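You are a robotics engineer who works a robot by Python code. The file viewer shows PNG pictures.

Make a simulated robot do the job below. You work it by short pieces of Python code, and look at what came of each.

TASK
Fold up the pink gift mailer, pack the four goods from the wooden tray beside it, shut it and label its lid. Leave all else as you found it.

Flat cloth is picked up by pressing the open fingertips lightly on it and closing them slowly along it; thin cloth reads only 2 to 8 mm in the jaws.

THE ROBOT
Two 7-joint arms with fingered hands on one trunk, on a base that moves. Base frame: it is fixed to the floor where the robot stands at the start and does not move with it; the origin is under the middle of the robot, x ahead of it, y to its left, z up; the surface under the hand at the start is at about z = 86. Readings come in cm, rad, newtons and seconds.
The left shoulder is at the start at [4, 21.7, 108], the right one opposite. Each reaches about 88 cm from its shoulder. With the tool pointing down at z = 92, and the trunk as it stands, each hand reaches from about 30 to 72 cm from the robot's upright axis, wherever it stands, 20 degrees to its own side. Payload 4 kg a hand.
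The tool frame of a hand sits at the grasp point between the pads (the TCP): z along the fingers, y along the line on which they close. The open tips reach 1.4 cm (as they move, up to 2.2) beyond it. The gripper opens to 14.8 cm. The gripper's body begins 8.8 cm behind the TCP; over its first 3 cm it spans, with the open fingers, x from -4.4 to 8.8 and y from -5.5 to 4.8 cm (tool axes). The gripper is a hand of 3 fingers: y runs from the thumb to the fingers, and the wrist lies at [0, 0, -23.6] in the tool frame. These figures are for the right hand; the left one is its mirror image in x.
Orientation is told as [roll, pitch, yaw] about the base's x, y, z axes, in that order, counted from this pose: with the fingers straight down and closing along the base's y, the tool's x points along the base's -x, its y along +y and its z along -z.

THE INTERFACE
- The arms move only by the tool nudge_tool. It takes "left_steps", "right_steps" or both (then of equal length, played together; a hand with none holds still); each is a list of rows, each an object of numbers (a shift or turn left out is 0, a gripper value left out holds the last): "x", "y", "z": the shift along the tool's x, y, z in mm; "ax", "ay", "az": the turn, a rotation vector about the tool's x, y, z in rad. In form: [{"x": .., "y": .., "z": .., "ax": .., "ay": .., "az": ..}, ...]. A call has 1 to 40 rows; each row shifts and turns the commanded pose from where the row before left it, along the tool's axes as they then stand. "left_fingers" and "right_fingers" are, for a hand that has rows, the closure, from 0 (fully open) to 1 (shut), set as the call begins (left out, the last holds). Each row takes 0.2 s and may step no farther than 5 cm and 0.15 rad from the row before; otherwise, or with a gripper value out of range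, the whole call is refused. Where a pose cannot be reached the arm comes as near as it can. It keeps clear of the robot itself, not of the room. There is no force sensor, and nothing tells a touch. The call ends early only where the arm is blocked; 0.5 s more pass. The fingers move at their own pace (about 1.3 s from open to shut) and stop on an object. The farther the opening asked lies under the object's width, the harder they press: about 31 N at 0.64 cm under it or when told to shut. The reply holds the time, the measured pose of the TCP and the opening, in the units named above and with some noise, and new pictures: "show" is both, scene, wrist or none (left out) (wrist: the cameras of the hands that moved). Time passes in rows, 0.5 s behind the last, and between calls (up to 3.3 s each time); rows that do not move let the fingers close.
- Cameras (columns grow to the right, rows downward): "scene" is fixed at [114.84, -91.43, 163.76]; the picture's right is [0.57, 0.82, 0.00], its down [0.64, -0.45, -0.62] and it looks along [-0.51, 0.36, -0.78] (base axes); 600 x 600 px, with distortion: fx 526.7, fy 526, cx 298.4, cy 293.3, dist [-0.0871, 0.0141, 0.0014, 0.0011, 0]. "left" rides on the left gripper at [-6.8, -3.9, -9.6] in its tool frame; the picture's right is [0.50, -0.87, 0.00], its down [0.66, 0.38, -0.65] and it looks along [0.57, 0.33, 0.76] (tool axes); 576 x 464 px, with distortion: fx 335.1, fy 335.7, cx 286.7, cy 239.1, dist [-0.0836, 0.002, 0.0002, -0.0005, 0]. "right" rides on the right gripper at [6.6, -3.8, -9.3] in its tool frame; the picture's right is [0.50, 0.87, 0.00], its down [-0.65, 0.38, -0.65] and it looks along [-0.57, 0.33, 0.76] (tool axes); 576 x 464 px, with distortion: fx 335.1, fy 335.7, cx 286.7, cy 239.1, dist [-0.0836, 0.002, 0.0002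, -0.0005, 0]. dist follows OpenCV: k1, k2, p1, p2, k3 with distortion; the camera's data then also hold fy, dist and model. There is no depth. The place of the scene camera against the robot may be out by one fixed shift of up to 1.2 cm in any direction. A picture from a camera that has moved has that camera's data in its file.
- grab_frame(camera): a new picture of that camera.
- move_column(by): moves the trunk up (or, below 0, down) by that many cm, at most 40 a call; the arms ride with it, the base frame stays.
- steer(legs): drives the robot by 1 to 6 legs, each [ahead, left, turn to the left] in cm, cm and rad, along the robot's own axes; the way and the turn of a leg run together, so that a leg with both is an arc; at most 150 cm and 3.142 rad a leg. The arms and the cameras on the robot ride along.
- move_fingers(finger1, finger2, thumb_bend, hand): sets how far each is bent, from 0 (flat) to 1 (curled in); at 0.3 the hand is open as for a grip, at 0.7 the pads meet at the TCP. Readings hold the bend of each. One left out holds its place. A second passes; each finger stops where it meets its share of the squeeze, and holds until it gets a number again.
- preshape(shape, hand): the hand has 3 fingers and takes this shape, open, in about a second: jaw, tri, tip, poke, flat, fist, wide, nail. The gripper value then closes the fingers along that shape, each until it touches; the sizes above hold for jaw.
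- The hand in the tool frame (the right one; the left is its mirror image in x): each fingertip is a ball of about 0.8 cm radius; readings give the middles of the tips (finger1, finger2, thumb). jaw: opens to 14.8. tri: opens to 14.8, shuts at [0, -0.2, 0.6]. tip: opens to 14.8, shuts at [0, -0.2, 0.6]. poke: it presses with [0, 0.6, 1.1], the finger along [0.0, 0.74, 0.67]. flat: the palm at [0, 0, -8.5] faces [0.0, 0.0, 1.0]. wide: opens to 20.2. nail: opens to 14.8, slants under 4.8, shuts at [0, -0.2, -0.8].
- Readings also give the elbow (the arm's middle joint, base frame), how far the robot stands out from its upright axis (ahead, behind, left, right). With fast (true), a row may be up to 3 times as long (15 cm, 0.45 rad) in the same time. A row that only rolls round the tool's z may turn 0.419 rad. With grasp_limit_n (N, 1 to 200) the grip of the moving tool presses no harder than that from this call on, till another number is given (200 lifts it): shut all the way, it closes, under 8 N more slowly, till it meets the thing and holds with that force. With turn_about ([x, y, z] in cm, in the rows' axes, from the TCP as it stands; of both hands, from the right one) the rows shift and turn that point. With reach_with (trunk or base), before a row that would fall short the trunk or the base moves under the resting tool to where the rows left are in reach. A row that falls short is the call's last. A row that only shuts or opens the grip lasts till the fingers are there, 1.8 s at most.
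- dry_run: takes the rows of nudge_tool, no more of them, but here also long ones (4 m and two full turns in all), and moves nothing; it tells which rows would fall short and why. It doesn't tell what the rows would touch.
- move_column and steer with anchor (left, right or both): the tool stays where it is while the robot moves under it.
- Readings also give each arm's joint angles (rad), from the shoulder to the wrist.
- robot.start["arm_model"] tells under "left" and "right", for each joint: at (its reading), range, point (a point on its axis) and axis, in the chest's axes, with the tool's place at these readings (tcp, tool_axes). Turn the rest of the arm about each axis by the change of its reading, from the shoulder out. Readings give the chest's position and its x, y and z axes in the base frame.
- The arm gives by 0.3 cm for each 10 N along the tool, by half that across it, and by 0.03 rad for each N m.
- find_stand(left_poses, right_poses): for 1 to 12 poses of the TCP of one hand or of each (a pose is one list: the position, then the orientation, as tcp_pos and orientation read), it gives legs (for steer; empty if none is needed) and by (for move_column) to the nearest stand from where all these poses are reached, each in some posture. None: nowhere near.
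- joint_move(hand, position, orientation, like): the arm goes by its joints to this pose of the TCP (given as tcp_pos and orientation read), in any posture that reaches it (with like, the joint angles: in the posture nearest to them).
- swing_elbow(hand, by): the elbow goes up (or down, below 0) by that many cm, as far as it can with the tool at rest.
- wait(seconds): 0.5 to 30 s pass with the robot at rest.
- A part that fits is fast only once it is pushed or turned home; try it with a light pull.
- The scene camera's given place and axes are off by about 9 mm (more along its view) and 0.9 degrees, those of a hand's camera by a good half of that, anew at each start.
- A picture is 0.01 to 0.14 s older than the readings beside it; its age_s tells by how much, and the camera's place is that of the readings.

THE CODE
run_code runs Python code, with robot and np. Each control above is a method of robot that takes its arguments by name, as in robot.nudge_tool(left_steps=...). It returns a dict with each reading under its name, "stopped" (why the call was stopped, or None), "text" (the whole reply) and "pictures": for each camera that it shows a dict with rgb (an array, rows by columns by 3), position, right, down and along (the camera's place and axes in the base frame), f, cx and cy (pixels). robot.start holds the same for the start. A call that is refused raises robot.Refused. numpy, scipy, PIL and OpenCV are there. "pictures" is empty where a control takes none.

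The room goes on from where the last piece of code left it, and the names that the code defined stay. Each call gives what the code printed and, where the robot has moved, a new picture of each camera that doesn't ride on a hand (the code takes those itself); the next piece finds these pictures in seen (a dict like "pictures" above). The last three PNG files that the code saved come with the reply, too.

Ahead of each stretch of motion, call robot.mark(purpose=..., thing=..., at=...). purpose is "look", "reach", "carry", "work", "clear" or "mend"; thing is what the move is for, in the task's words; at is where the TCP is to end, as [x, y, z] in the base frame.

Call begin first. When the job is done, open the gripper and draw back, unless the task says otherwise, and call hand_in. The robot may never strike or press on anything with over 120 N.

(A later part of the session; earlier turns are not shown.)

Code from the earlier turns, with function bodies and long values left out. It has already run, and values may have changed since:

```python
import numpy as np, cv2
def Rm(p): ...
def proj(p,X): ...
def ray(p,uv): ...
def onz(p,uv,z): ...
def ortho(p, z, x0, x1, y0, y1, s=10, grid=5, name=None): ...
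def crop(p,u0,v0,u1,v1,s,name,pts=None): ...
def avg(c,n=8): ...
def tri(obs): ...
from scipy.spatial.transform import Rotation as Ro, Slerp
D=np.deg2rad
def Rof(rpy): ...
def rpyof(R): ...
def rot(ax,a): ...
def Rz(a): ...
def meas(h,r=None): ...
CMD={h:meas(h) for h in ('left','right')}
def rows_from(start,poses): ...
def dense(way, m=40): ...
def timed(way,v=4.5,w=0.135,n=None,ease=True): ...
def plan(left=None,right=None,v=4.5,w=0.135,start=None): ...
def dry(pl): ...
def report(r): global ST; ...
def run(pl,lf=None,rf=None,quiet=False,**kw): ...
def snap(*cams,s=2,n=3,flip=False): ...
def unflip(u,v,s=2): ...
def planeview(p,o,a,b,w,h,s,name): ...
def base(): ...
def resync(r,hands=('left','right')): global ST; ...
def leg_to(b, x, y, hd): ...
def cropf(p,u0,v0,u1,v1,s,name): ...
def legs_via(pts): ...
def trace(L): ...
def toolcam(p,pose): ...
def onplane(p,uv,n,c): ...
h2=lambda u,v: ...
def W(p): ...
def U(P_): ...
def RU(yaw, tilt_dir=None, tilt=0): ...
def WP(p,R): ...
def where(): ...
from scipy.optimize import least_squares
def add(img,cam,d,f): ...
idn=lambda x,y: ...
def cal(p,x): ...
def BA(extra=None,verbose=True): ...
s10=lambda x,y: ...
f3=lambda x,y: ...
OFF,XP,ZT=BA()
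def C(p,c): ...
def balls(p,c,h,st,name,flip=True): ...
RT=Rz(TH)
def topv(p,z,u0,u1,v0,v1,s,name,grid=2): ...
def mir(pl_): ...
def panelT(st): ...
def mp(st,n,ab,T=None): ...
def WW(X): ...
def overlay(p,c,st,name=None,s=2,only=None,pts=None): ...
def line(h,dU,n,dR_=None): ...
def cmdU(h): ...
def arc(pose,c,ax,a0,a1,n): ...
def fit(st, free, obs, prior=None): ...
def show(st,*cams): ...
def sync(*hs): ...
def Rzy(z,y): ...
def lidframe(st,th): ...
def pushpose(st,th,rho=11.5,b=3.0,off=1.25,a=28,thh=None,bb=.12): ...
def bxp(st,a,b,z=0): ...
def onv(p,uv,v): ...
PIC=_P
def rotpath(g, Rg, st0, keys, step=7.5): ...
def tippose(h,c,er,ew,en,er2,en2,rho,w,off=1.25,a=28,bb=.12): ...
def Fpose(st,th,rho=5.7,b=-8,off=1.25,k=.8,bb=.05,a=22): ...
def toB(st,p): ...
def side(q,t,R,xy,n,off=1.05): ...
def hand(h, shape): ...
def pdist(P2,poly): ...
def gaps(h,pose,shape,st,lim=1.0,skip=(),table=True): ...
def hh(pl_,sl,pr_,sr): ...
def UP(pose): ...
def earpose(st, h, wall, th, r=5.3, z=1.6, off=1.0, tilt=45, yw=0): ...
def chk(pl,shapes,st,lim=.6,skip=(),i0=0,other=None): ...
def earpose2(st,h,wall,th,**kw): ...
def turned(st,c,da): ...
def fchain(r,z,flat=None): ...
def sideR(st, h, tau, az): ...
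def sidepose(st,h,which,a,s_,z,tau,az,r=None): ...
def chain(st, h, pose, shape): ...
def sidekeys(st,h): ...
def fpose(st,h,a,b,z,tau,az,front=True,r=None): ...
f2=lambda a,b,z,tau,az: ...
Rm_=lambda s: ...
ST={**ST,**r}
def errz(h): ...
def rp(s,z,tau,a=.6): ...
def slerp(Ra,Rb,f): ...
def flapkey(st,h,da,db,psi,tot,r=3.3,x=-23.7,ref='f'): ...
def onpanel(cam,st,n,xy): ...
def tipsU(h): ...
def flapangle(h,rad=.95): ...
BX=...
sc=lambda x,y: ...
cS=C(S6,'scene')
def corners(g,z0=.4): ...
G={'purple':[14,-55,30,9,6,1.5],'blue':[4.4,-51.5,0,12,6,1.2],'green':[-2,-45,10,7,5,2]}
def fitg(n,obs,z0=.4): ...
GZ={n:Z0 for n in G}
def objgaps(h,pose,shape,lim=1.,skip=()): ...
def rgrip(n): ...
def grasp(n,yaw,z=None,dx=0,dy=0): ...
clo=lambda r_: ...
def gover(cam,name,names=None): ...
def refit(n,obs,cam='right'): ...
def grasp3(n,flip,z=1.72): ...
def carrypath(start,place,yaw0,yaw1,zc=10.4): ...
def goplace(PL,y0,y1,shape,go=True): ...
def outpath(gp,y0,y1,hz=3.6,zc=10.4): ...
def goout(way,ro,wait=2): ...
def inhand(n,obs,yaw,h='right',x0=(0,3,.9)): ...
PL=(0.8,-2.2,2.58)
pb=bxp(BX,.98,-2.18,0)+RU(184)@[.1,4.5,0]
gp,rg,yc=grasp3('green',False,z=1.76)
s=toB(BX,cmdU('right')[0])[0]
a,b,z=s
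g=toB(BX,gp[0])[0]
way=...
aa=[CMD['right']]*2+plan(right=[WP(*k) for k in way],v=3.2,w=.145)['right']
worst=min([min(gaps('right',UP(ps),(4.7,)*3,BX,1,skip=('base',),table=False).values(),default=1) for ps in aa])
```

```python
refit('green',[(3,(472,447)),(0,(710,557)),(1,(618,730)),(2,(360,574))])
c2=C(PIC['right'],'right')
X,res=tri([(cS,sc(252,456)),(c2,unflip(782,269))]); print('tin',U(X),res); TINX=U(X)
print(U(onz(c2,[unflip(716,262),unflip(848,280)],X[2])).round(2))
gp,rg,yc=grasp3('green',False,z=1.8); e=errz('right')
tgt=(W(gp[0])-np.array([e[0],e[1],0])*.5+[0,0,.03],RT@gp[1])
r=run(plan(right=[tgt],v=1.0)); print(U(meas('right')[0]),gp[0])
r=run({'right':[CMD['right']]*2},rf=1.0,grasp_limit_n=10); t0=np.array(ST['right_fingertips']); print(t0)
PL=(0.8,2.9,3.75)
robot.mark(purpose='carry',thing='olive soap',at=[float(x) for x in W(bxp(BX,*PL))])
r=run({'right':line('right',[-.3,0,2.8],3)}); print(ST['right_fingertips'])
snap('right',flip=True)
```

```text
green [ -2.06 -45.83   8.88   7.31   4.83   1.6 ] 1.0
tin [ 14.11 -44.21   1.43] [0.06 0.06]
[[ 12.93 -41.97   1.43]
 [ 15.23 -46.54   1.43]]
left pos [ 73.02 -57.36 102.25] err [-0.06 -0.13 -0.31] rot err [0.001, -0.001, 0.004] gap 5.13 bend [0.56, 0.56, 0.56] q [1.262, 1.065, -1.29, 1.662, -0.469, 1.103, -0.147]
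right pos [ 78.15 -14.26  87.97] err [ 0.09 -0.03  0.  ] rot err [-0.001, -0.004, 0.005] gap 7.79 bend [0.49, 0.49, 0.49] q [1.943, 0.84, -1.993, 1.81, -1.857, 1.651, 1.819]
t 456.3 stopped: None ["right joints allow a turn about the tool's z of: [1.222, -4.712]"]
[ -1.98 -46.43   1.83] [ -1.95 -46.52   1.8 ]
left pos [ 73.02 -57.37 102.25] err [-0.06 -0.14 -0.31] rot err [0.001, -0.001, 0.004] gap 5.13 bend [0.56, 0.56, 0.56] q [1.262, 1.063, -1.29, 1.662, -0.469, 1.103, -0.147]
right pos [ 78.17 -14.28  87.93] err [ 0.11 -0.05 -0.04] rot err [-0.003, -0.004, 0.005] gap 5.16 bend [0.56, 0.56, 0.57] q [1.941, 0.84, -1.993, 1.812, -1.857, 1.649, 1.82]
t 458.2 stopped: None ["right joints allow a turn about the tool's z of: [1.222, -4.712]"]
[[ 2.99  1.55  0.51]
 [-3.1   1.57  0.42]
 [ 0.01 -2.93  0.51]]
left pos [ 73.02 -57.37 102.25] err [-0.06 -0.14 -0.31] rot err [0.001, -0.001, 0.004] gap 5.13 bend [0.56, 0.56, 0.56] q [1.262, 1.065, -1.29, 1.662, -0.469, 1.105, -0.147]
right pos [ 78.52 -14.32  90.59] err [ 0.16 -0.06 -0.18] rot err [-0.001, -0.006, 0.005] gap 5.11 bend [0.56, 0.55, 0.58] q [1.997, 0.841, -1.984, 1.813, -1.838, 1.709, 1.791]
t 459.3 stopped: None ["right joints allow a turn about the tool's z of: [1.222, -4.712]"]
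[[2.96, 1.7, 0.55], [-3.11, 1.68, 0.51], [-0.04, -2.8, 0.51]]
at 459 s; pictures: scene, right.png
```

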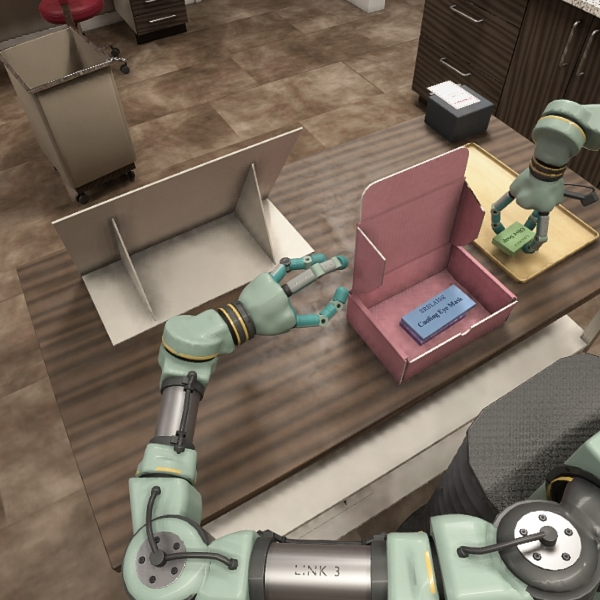

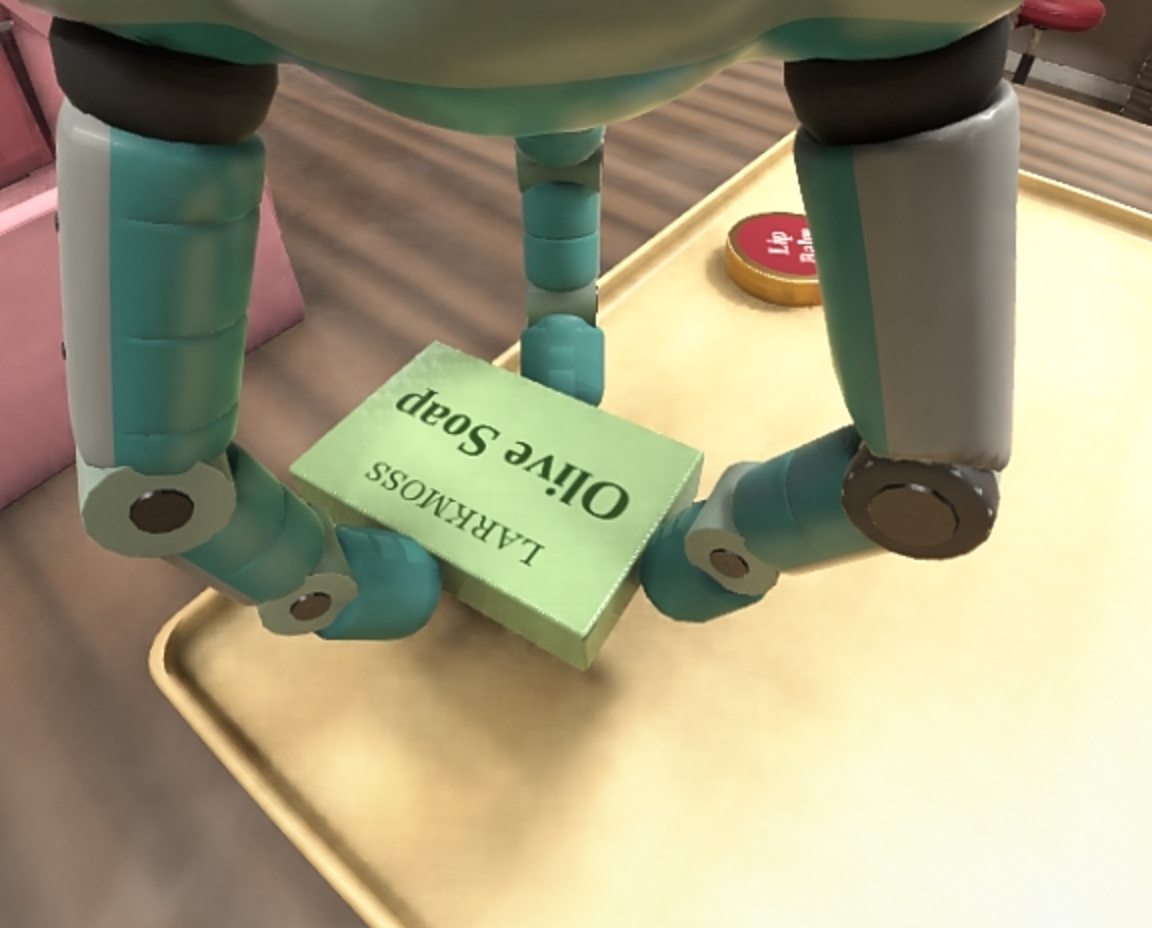

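```python
x=inhand('green',[(3,(436,342)),(0,(702,453)),(1,(586,638)),(2,(290,468)),(5,(584,670))],0,x0=(0,1.5,.5))
PL=(0.75,2.7,2.25+x[2]+.8+.12); print(PL)
r=goplace(PL,8.8,4,(3.5,3.5,2.9))
print(toB(BX,U(meas('right')[0])),ST['right_fingertips'])
snap('right','scene',flip=True)
```

```text
centre [-0.04  1.62  0.51] rot [ 0.5 -0.7  1. ] res 1.2
tips in object frame [[-3.    0.02 -0.01]
 [ 3.07  0.11 -0.04]
 [ 0.08 -4.42 -0.04]] half 2.416603308122909 3.6544490540714785 0.8
(0.75, 2.7, np.float64(3.6751619651365397))
19 every row is in reach
left pos [ 73.08 -57.27 102.29] err [-0.   -0.04 -0.27] rot err [0.001, -0.004, 0.006] gap 5.13 bend [0.56, 0.56, 0.56] q [1.262, 1.065, -1.29, 1.663, -0.469, 1.103, -0.147]
right pos [ 82.05 -38.88  89.95] err [ 0.18 -0.03  0.14] rot err [-0.003, -0.002, 0.001] gap 4.99 bend [0.56, 0.55, 0.58] q [1.904, 0.318, -1.81, 1.895, -1.789, 1.613, 2.538]
t 463.6 stopped: None ["right joints allow a turn about the tool's z of: [0.524, -5.411]"]
[[0.93 2.68 3.81]] [[2.96, 1.7, 0.55], [-3.17, 1.81, 0.38], [-0.04, -2.8, 0.51]]
at 464 s; pictures: scene, right.png, scene.png
```

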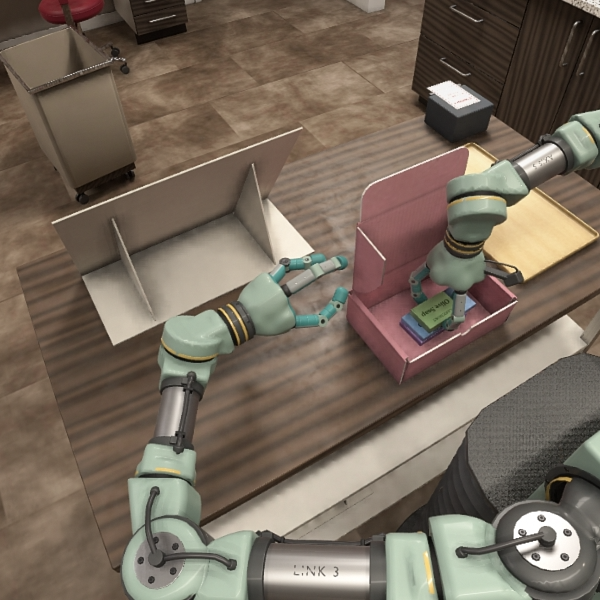

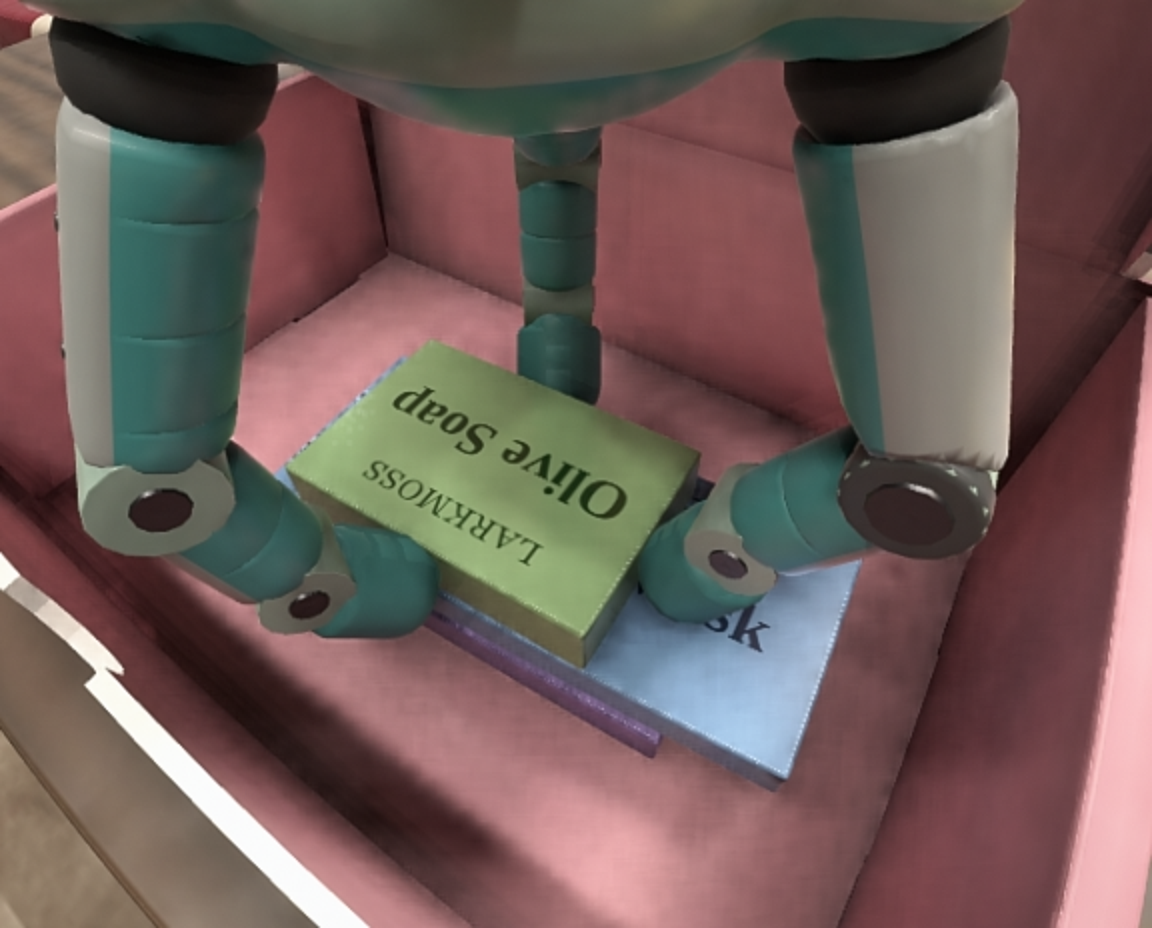

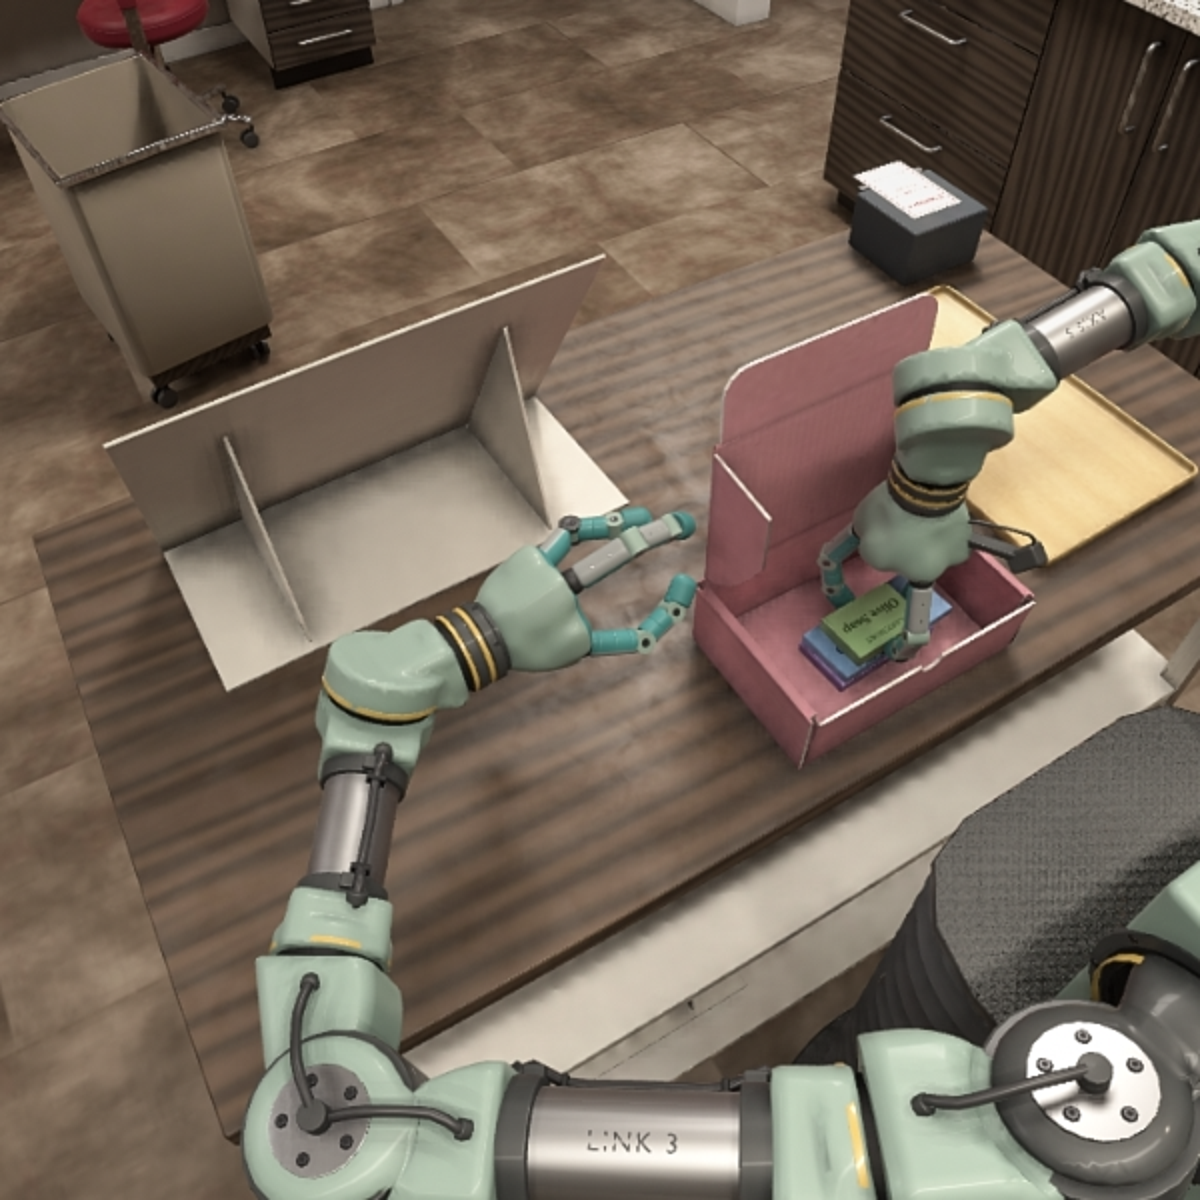

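```python
pb=bxp(BX,.93,2.68,0)+RU(4)@[0,1.6,0]; G['green'][:3]=[pb[0],pb[1],4]; GZ['green']=2.28
G['tin']=[14.1,-44.22,0,5.1,5.1,1.15]
gp=(np.array([14.1,-44.3,1.72]),RU(4)); print(objgaps('right',gp,(4.4,)*3,1.3))
r=run({'right':line('right',[0,0,.35],1)})
robot.mark(purpose='reach',thing='lip balm tin',at=[float(x) for x in W(gp[0])])
way=outpath(gp,4,4); way[-2]=(bxp(BX,-8,25,8.5),RU(4)); way[5]=(bxp(BX,6,21,10.6),RU(4))
r=goout(way,4.4,wait=1)
snap('right','scene',flip=True); gover('right','right.png'); gover('scene','scene.png')
```

```text
{('tin', 'f1'): 0.79, ('tin', 'f2'): 0.78, ('tin', 'th'): 0.9}
left pos [ 73.07 -57.26 102.29] err [-0.01 -0.03 -0.27] rot err [0.001, -0.004, 0.005] gap 5.13 bend [0.56, 0.56, 0.56] q [1.262, 1.063, -1.29, 1.663, -0.469, 1.103, -0.147]
right pos [ 82.08 -38.9   90.23] err [ 0.21 -0.05  0.07] rot err [-0.002, -0.007, -0.0] gap 4.99 bend [0.56, 0.55, 0.58] q [1.908, 0.319, -1.806, 1.895, -1.784, 1.618, 2.534]
t 464.4 stopped: None ["right joints allow a turn about the tool's z of: [0.524, -5.411]"]
19 every row is in reach
left pos [ 73.1  -57.24 102.32] err [ 0.02 -0.01 -0.24] rot err [0.001, -0.002, 0.002] gap 5.13 bend [0.56, 0.56, 0.56] q [1.26, 1.066, -1.29, 1.665, -0.468, 1.101, -0.148]
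right pos [ 62.3  -14.98  91.37] err [ 0.36 -0.08 -0.09] rot err [-0.003, -0.006, -0.0] gap 7.24 bend [0.51, 0.5, 0.5] q [1.848, 0.41, -2.005, 0.89, -1.731, 1.801, 1.353]
t 469.7 stopped: None ["right joints allow a turn about the tool's z of: [1.745, -4.189]"]
at 470 s; pictures: scene, right.png, scene.png
```

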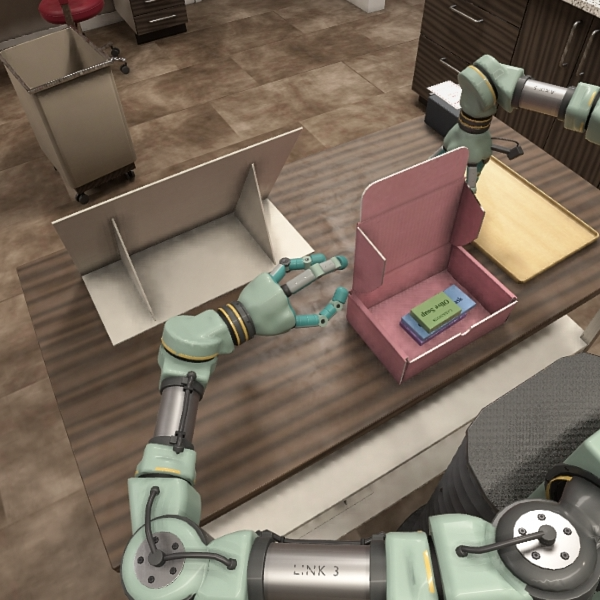

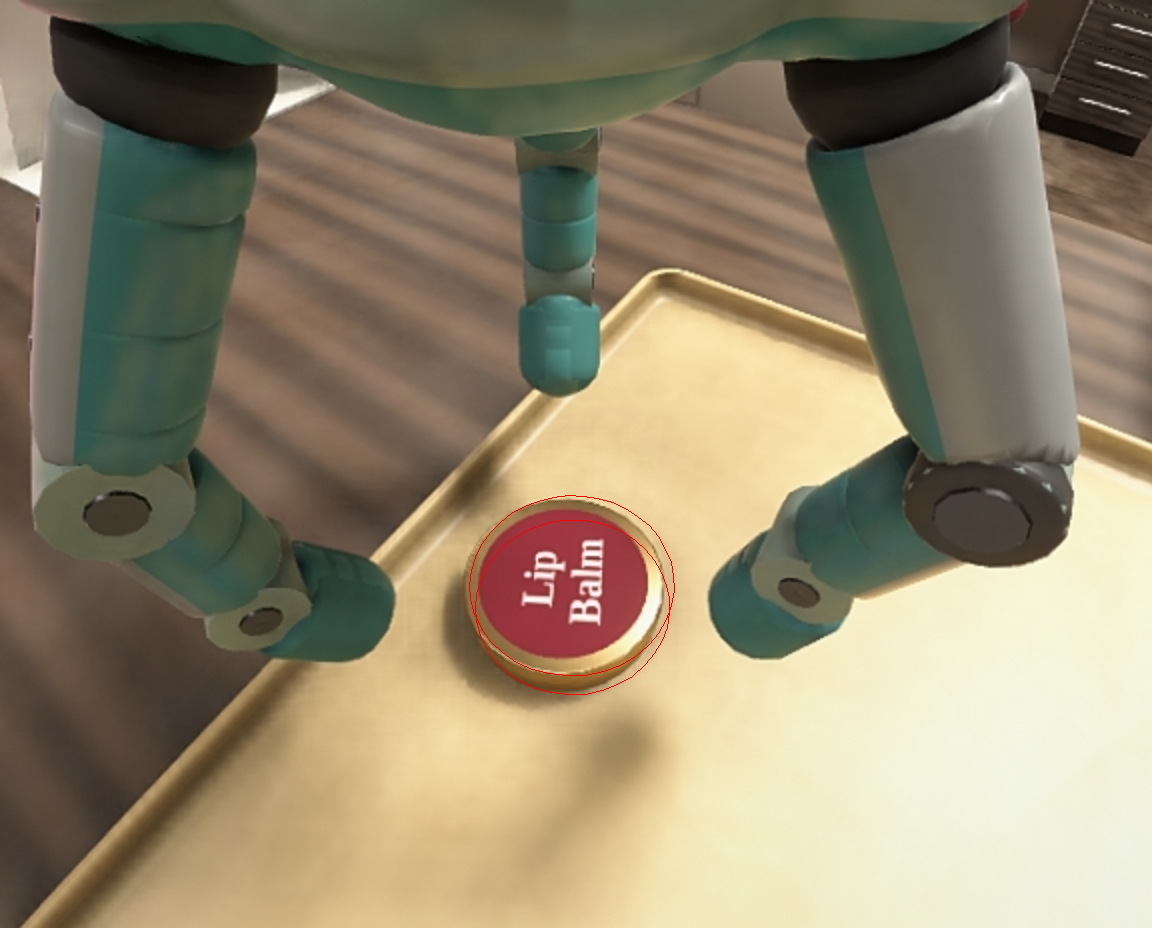

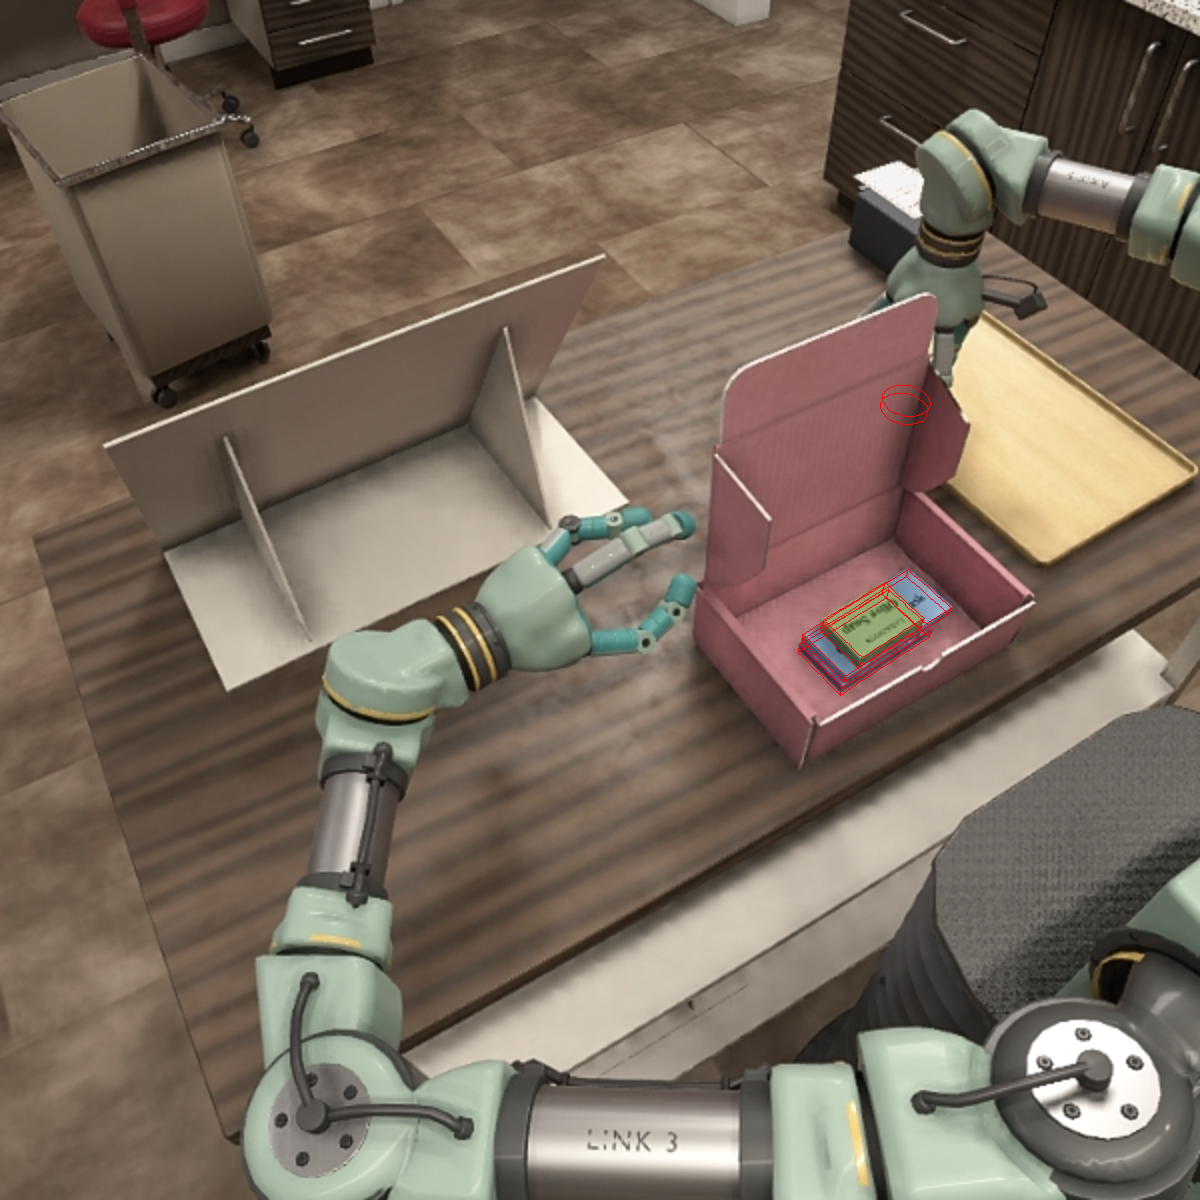

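```python
c3=C(PIC['right'],'right'); t=U(onz(c3,unflip(565,584),ZT+1.48)[0]); print(t)
gp=(np.array([t[0],t[1]-.15,1.72]),RU(4)); e=errz('right')
tgt=(W(gp[0])-np.array([e[0],e[1],0])*.7+[0,0,.03],RT@gp[1])
r=run(plan(right=[tgt],v=1.0)); print(U(meas('right')[0]),gp[0])
r=run({'right':[CMD['right']]*2},rf=1.0,grasp_limit_n=10); t0=np.array(ST['right_fingertips']); print(t0)
PL=(0.7,1.3,5.4)
robot.mark(purpose='carry',thing='lip balm tin',at=[float(x) for x in W(bxp(BX,*PL))])
r=run({'right':line('right',[-.3,0,2.8],3)}); print(ST['right_fingertips'])
snap('right',flip=True)
```

```text
[ 13.85 -44.2    1.48]
left pos [ 73.1  -57.26 102.31] err [ 0.02 -0.03 -0.25] rot err [0.001, -0.002, 0.004] gap 5.13 bend [0.56, 0.56, 0.56] q [1.26, 1.065, -1.29, 1.665, -0.468, 1.103, -0.148]
right pos [ 62.01 -14.99  87.93] err [ 0.06 -0.16  0.04] rot err [-0.002, -0.001, 0.002] gap 7.22 bend [0.51, 0.51, 0.5] q [1.787, 0.419, -1.99, 0.904, -1.738, 1.731, 1.395]
t 471.2 stopped: None ["right joints allow a turn about the tool's z of: [1.571, -4.363]"]
[ 14.03 -44.22   1.79] [ 13.85 -44.35   1.72]
left pos [ 73.08 -57.25 102.29] err [-0.   -0.02 -0.27] rot err [0.001, -0.002, 0.004] gap 5.13 bend [0.56, 0.56, 0.56] q [1.26, 1.065, -1.29, 1.663, -0.468, 1.103, -0.148]
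right pos [ 61.99 -14.97  87.89] err [ 0.04 -0.14  0.  ] rot err [-0.0, -0.004, -0.0] gap 4.64 bend [0.58, 0.57, 0.58] q [1.787, 0.417, -1.99, 0.901, -1.738, 1.733, 1.391]
t 473.1 stopped: None ["right joints allow a turn about the tool's z of: [1.571, -4.363]"]
[[ 2.67  1.44  0.53]
 [-2.67  1.63  0.52]
 [ 0.02 -2.82  0.5 ]]
left pos [ 73.07 -57.25 102.29] err [-0.01 -0.02 -0.27] rot err [0.001, -0.001, 0.004] gap 5.13 bend [0.56, 0.56, 0.56] q [1.26, 1.065, -1.29, 1.665, -0.468, 1.103, -0.148]
right pos [ 62.2  -14.94  90.57] err [-0.05 -0.08 -0.12] rot err [-0.001, -0.006, 0.003] gap 4.58 bend [0.58, 0.57, 0.58] q [1.838, 0.421, -2.0, 0.908, -1.737, 1.784, 1.368]
t 474.2 stopped: None ["right joints allow a turn about the tool's z of: [1.571, -4.363]"]
[[2.67, 1.44, 0.53], [-2.67, 1.63, 0.52], [0.02, -2.82, 0.5]]
at 474 s; pictures: scene, right.png
```

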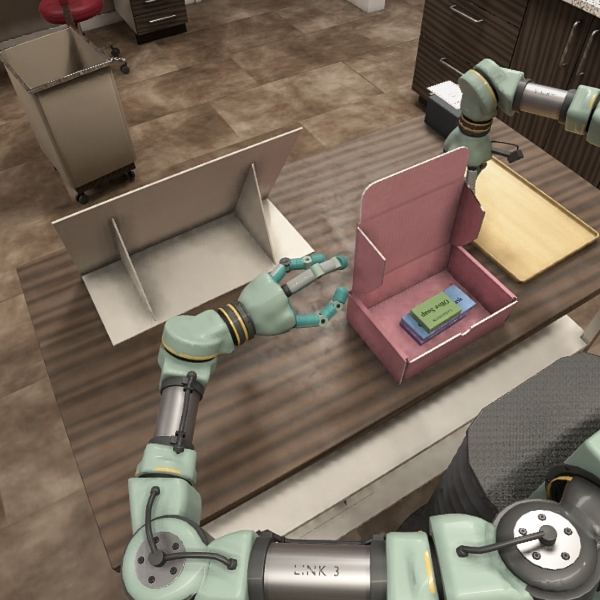

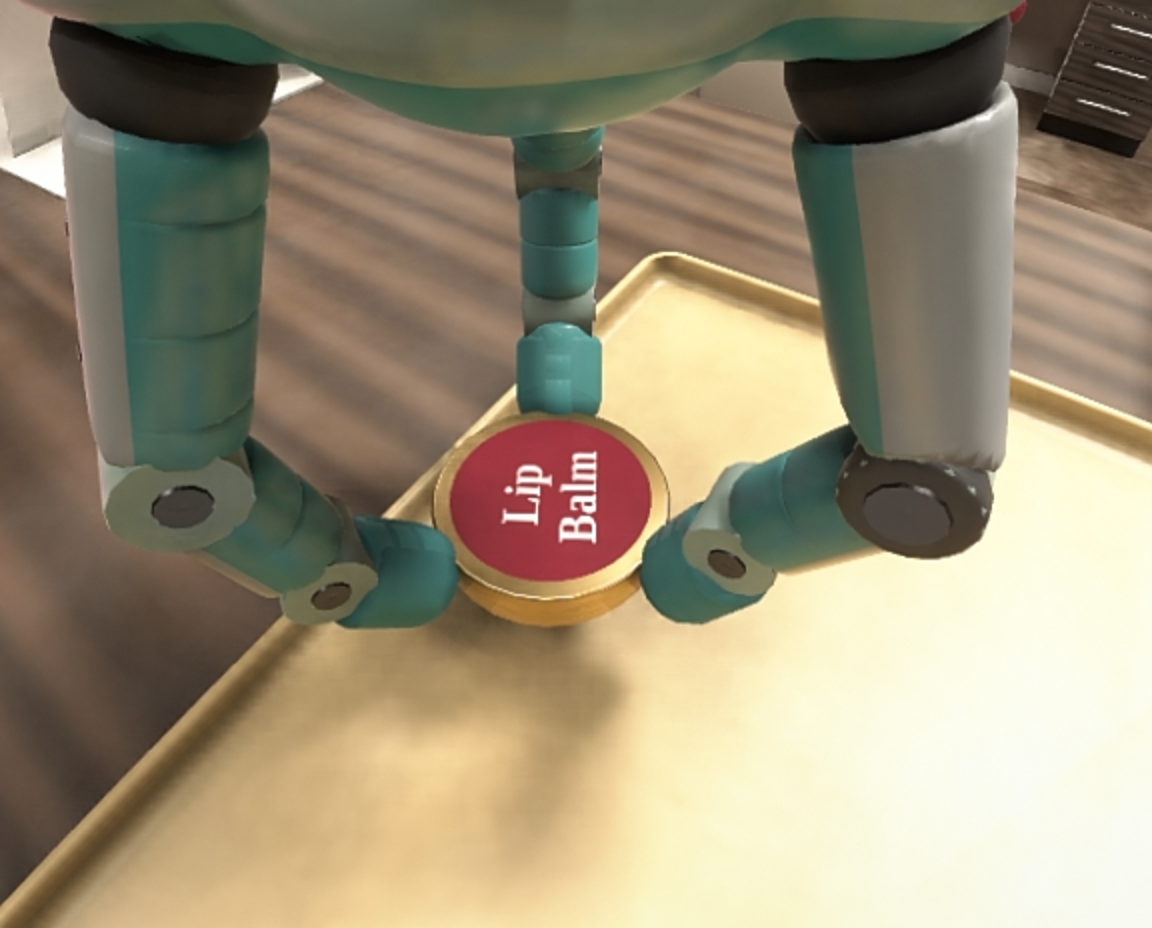

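```python
PL=(0.7,1.25,5.42)
def carrypath(start,place,yaw0,yaw1,zc=10.4):
    a,b,z=place; s=toB(BX,start)[0]; Y=lambda f:RU(yaw0+(yaw1-yaw0)*f)
    return [(bxp(BX,(s[0]+7)*.5,(s[1]+21)*.5+1,zc-1.8),Y(.3)),(bxp(BX,5,20,zc+.4),Y(.7)),(bxp(BX,7,12,zc+.8),Y(.9)),(bxp(BX,5.5,4.5,zc+.8),Y(1)),(bxp(BX,a+1.4,b+.6,zc-.6),Y(1)),(bxp(BX,a,b,z+1.6),Y(1))]
r=goplace(PL,4,34,(3.1,3.1,2.9))
print(toB(BX,U(meas('right')[0])),ST['right_fingertips'])
snap('right','scene',flip=True); show(BX,'scene')
```

```text
22 every row is in reach
left pos [ 73.07 -57.27 102.28] err [-0.01 -0.04 -0.28] rot err [0.001, -0.002, 0.005] gap 5.13 bend [0.56, 0.56, 0.56] q [1.26, 1.063, -1.29, 1.663, -0.469, 1.103, -0.148]
right pos [ 81.92 -40.34  91.53] err [ 0.22 -0.05 -0.03] rot err [-0.0, -0.004, 0.0] gap 4.55 bend [0.58, 0.58, 0.58] q [1.943, 0.276, -1.805, 1.859, -1.744, 1.618, 2.009]
t 479.0 stopped: None ["right joints allow a turn about the tool's z of: [1.047, -4.887]"]
[[0.93 1.22 5.39]] [[2.6, 1.54, 0.59], [-2.68, 1.52, 0.46], [0.02, -2.82, 0.5]]
at 479 s; pictures: scene, right.png, scene.png
```

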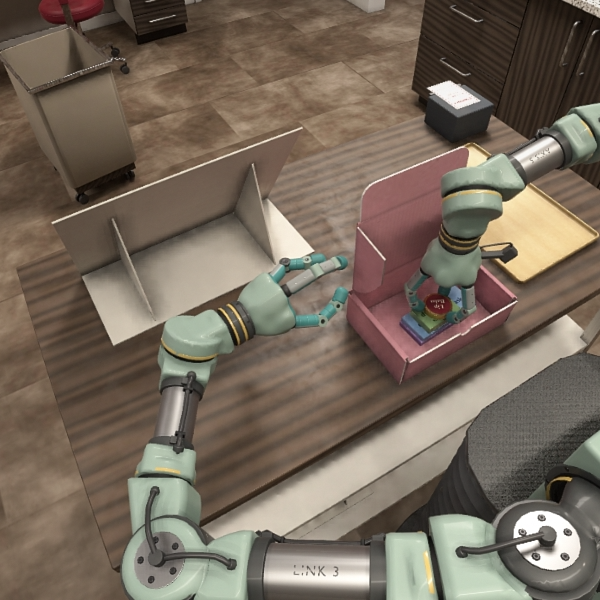

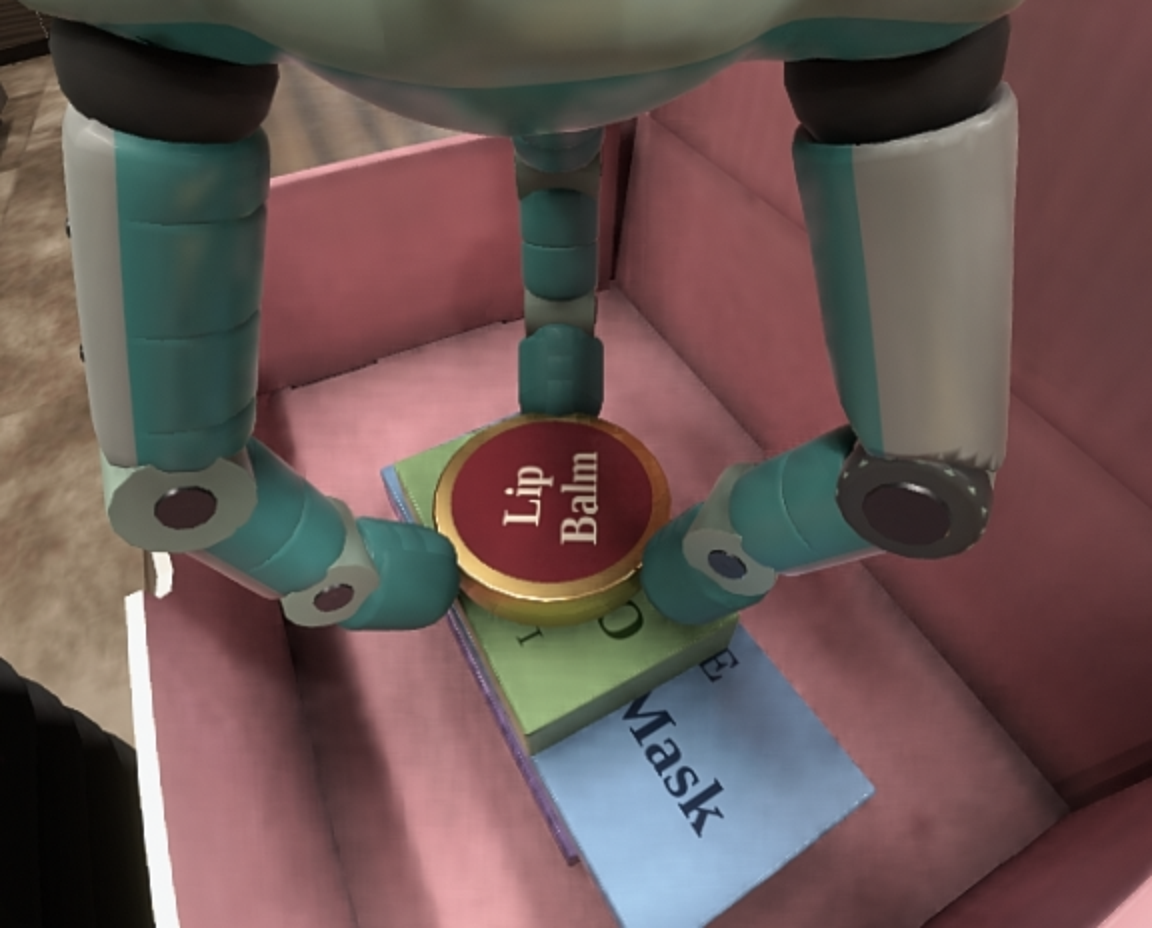

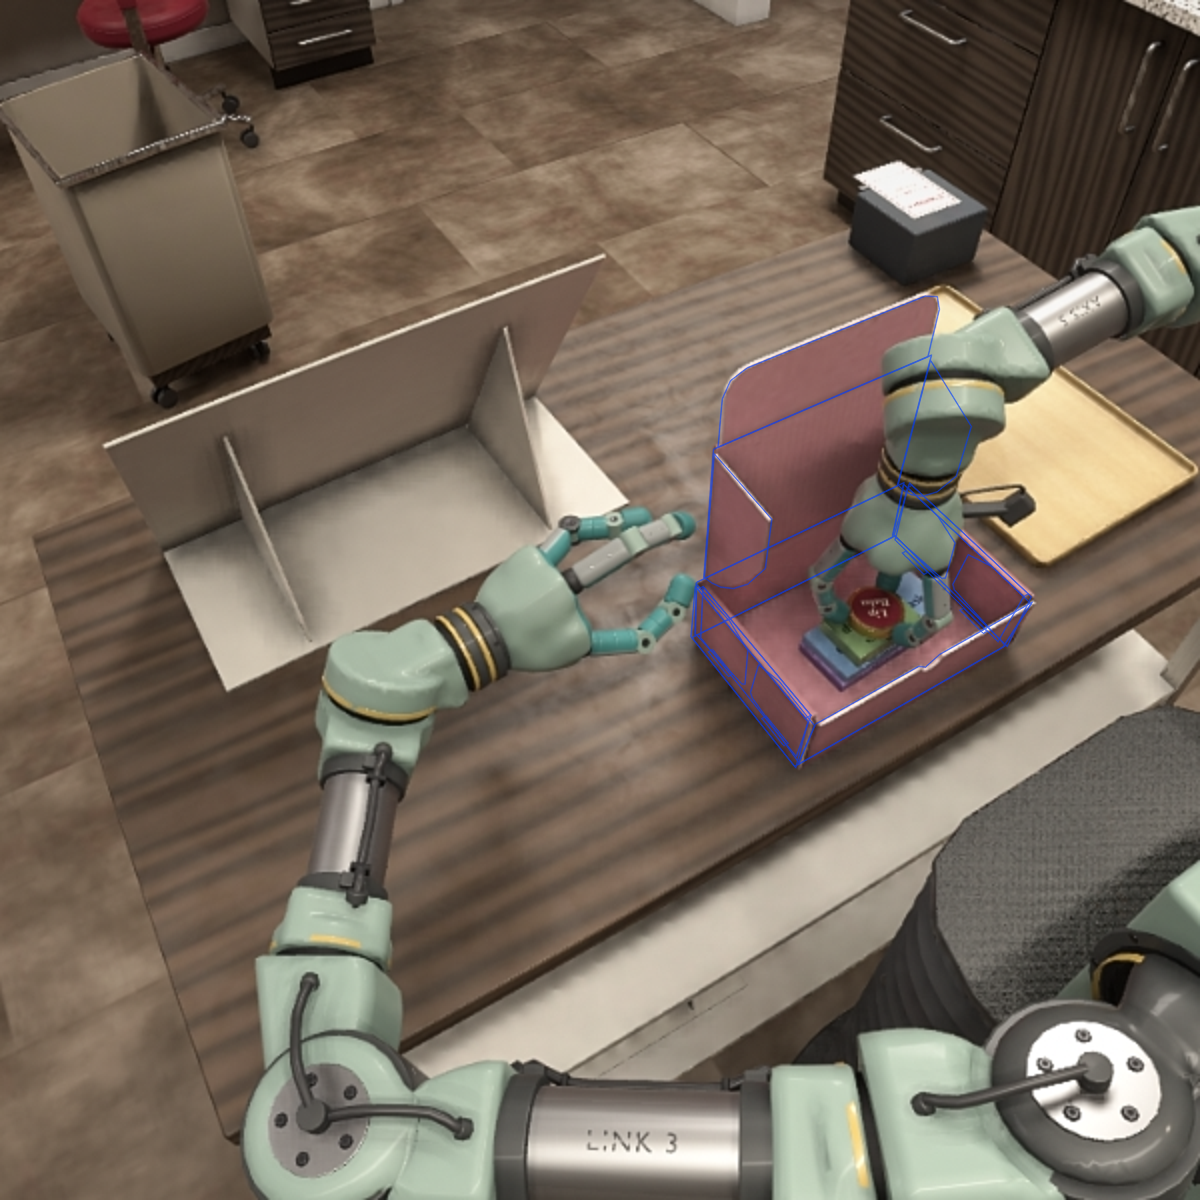

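```python
RC=5.3
def RB(st,tau):  # yaw 90 (fingers to the front), pointing back by tau
    return Rz(D(st['yaw']))@Rzy([-np.sin(D(tau)),0,-np.cos(D(tau))],[np.cos(D(tau)),0,-np.sin(D(tau))])
def hinge(st): return np.array([-7.65-7.15*np.cos(D(st['B'])),.1+7.15*np.sin(D(st['B']))])
def tuckpt(st,phi,th,rho=None,d=.95):
    if rho is None: rho=6.5-.0166*max(0,90-phi+th-20)
    t=D(phi-th); return hinge(st)+14.95*np.array([np.cos(D(phi)),np.sin(D(phi))])+rho*np.array([np.cos(t),np.sin(t)])+d*np.array([-np.sin(t),np.cos(t)])
def fkey(st,az,tau=25,b=0,r=RC,ref='f'):
    R=RB(st,tau); return bxp(st,az[0],b,az[1])-R@([0,r/2,.6] if ref=='f' else [0,-r,.6]),R
def lidst(st,phi,th): return {**st,'lid':180-phi-st['B'],'tuck':th}
CK=[(85,1),(70,4),(55,7),(45,9),(30,12),(15,15),(6,20),(4,32),(6,45),(10.5,60),(17,75),(23,90),(27,104),(21,103)]
ck=[fkey(BX,tuckpt(BX,*k)) for k in CK]
for k,ps in zip(CK,ck): print(k,tuckpt(BX,*k).round(2),gaps('right',ps,(RC,)*3,lidst(BX,*k),.6))
top=tuckpt(BX,91,0,6.6,0); print(top)
wayR=[(bxp(BX,.7,1.25,7.2),RU(34)),(bxp(BX,1.8,1.0,12),RU(36)),(bxp(BX,2.3,.3,20),slerp(RU(36),RB(BX,25),.5)),fkey(BX,top+[11,-.5]),fkey(BX,top+[5.5,2.6]),fkey(BX,top+[-.3,2.7]),fkey(BX,top+[-2.0,1.6]),fkey(BX,top+[-1.9,.1])]
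pR=plan(right=[WP(*k) for k in wayR],v=3,w=.13)
chk(pR,{'right':(4.4,)*3},BX,lim=.7,skip=('base',)); print(len(pR['right']))
dry(plan(right=[WP(*k) for k in wayR+ck]))
RL=5.0
bs=(bxp(BX,-9.25-RL/2,0,6.7),RU(90.2))
p0,R0=cmdU('left')
wayL=[(bxp(BX,-12,-16.5,16),slerp(R0,bs[1],.12)),(bxp(BX,-15,-10,14),slerp(R0,bs[1],.5)),(bxp(BX,-14.5,-2.5,10),slerp(R0,bs[1],.9)),(bs[0]+[1.2,0,.3],bs[1])]
pL=plan(left=[WP(*k) for k in wayL+[bs]],v=3,w=.13); print(len(pL['left'])); dry(pL)
chk(pL,{'left':(RL,)*3},BX,lim=.7,skip=('base',))
print(gaps('left',bs,(RL,)*3,lidst(BX,27,104),1),[hh(bs,(RL,)*3,k,(RC,)*3) for k in ck[3:]])
```

```text
(85, 1) [-7.11 28.69] {('tuck', 'f1dist'): -0.22, ('tuck', 'f1tip'): -0.16, ('tuck', 'f2dist'): -0.22, ('tuck', 'f2tip'): -0.16}
(70, 4) [-1.29 27.54] {('tuck', 'f1dist'): -0.09, ('tuck', 'f1tip'): -0.16, ('tuck', 'f2dist'): -0.09, ('tuck', 'f2tip'): -0.16}
(55, 7) [ 3.83 24.67] {('tuck', 'f1dist'): 0.0, ('tuck', 'f1tip'): -0.16, ('tuck', 'f2dist'): 0.0, ('tuck', 'f2tip'): -0.16}
(45, 9) [ 6.67 22.06] {('tuck', 'f1dist'): 0.1, ('tuck', 'f1tip'): -0.16, ('tuck', 'f2dist'): 0.1, ('tuck', 'f2tip'): -0.16}
(30, 12) [ 9.87 17.35] {('tuck', 'f1dist'): 0.24, ('tuck', 'f1tip'): -0.16, ('tuck', 'f2dist'): 0.24, ('tuck', 'f2tip'): -0.16}
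(15, 15) [11.63 12.05] {('tuck', 'f1dist'): 0.34, ('tuck', 'f1tip'): -0.16, ('tuck', 'f2dist'): 0.34, ('tuck', 'f2tip'): -0.16}
(6, 20) [11.9   8.48] {('tuck', 'f1dist'): 0.39, ('tuck', 'f1tip'): -0.16, ('tuck', 'f2dist'): 0.39, ('tuck', 'f2tip'): -0.16}
(4, 32) [11.51  6.83] {('tuck', 'f1dist'): 0.42, ('tuck', 'f1tip'): -0.16, ('tuck', 'f2dist'): 0.42, ('tuck', 'f2tip'): -0.15}
(6, 45) [10.96  6.58] {('lid', 'thtip'): 0.34, ('tuck', 'f1dist'): 0.42, ('tuck', 'f1tip'): -0.16, ('tuck', 'f2dist'): 0.42, ('tuck', 'f2tip'): -0.15}
(10.5, 60) [10.21  7.14] {('lid', 'thtip'): 0.08, ('tuck', 'f1dist'): 0.4, ('tuck', 'f1tip'): -0.15, ('tuck', 'f2dist'): 0.4, ('tuck', 'f2tip'): -0.15}
(17, 75) [9.27 8.4 ] {('F', 'f1tip'): 0.41, ('F', 'f2tip'): 0.41, ('lid', 'thtip'): 0.23, ('tuck', 'f1dist'): 0.37, ('tuck', 'f1tip'): -0.15, ('tuck', 'f2dist'): 0.37, ('tuck', 'f2tip'): -0.15}
(23, 90) [8.14 9.56] {('lid', 'thtip'): 0.58, ('tuck', 'f1dist'): 0.33, ('tuck', 'f1tip'): -0.15, ('tuck', 'f2dist'): 0.33, ('tuck', 'f2tip'): -0.15}
(27, 104) [ 7.01 10.28] {('tuck', 'f1dist'): 0.28, ('tuck', 'f1tip'): -0.15, ('tuck', 'f2dist'): 0.28, ('tuck', 'f2tip'): -0.15}
(21, 103) [7.3  8.78] {('lid', 'thtip'): 0.53, ('tuck', 'f1dist'): 0.25, ('tuck', 'f1tip'): -0.15, ('tuck', 'f2dist'): 0.25, ('tuck', 'f2tip'): -0.15}
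[-8.52 28.78]
17
every row is in reach
right fingertips at the last pose, as now bent (base frame): [[87.5, -39.5, 95.4], [87.1, -44.7, 95.5], [83.4, -41.7, 97.3]]
15
every row is in reach
left fingertips at the last pose, as now bent (base frame): [[70.6, -43.6, 92.1], [71.1, -37.8, 92.1], [65.9, -40.2, 92.1]]
left 13 [-13.1  -0.    7.1] {('lid', 'f1prox'): 0.62, ('lid', 'f1mid'): 0.22, ('lid', 'f2prox'): 0.63, ('lid', 'f2mid'): 0.23, ('lid', 'body'): -0.19, ('tuck', 'body'): 0.25} 
left 14 [-11.8   0.    6.7] {('B', 'f1dist'): -0.11, ('B', 'f1tip'): 0.07, ('B', 'f2dist'): -0.1, ('B', 'f2tip'): 0.07, ('lid', 'f1prox'): -0.72, ('lid', 'f1mid'): -1.12, ('lid', 'f1dist'): -0.25, ('lid', 'f1tip'): 0.47, ('lid', 'f2prox'): -0.71, ('lid', 'f2mid'): -1.11, ('lid', 'f2dist'): -0.25, ('lid', 'f2tip'): 0.48, ('lid', 'body'): -1.52, ('tuck', 'body'): -1.08} 
{('B', 'f1mid'): 0.8, ('B', 'f1dist'): -0.11, ('B', 'f1tip'): 0.07, ('B', 'f2mid'): 0.8, ('B', 'f2dist'): -0.1, ('B', 'f2tip'): 0.07, ('lid', 'f1mid'): 0.79, ('lid', 'f1dist'): -0.11, ('lid', 'f1tip'): 0.47, ('lid', 'f2mid'): 0.79, ('lid', 'f2dist'): -0.1, ('lid', 'f2tip'): 0.48} [(6.26, 'body', 'thtip'), (8.62, 'body', 'thtip'), (10.51, 'body', 'thtip'), (11.49, 'body', 'thmid'), (11.27, 'body', 'thmid'), (10.75, 'body', 'thmid'), (9.93, 'body', 'thmid'), (8.93, 'body', 'thmid'), (7.59, 'body', 'thdist'), (6.33, 'body', 'thdist'), (6.93, 'body', 'thmid')]
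at 479 s; pictures: scene
```

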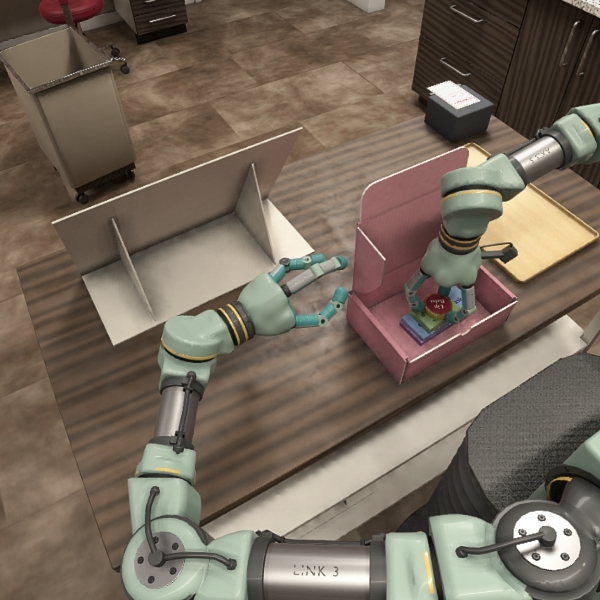

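```python
robot.mark(purpose='reach',thing='lid of the mailer',at=[float(x) for x in pR['right'][-1][0]])
pR=plan(right=[WP(*k) for k in wayR[:-2]],v=3,w=.13)['right']
pR+=plan(right=[WP(*k) for k in wayR[-2:]],start={'right':pR[-1]},v=1.2)['right']
r=run({'right':[CMD['right']]*2+pR},rf=clo(4.4)); where()
snap('right','left','scene',flip=True); show(BX,'right','left','scene')
```

```text
left pos [ 73.07 -57.26 102.29] err [-0.01 -0.03 -0.27] rot err [0.001, -0.002, 0.005] gap 5.13 bend [0.56, 0.56, 0.56] q [1.26, 1.063, -1.29, 1.663, -0.469, 1.101, -0.148]
right pos [ 68.44 -40.38 116.73] err [ 0.08 -0.03  0.05] rot err [-0.001, -0.003, 0.002] gap 7.13 bend [0.51, 0.51, 0.51] q [2.34, 0.134, -1.831, 1.265, -1.742, 1.78, 0.52]
t 485.9 stopped: None ["right joints allow a turn about the tool's z of: [2.967, -3.491]"]
left tcp [-0.88 -3.15 16.15] z [ 0.06 -1.   -0.  ] y [-0.99 -0.06  0.12] elbow [-27.6   32.74  16.63] tips [[-2.87, -3.9, 13.5], [-2.18, -3.86, 19.33], [2.46, -3.53, 15.73]]
right tcp [  5.29 -19.53  30.59] z [ 0.42  0.   -0.91] y [-0.91 -0.   -0.42] elbow [-19.77 -43.15  46.61] tips [[3.59, -23.4, 29.13], [3.56, -15.73, 29.11], [9.46, -19.5, 31.76]]
base [-51.1  -19.7  -86.14] 175.15319797149266 chest z 108.02
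at 486 s; pictures: scene, right.png, left.png, scene.png
```

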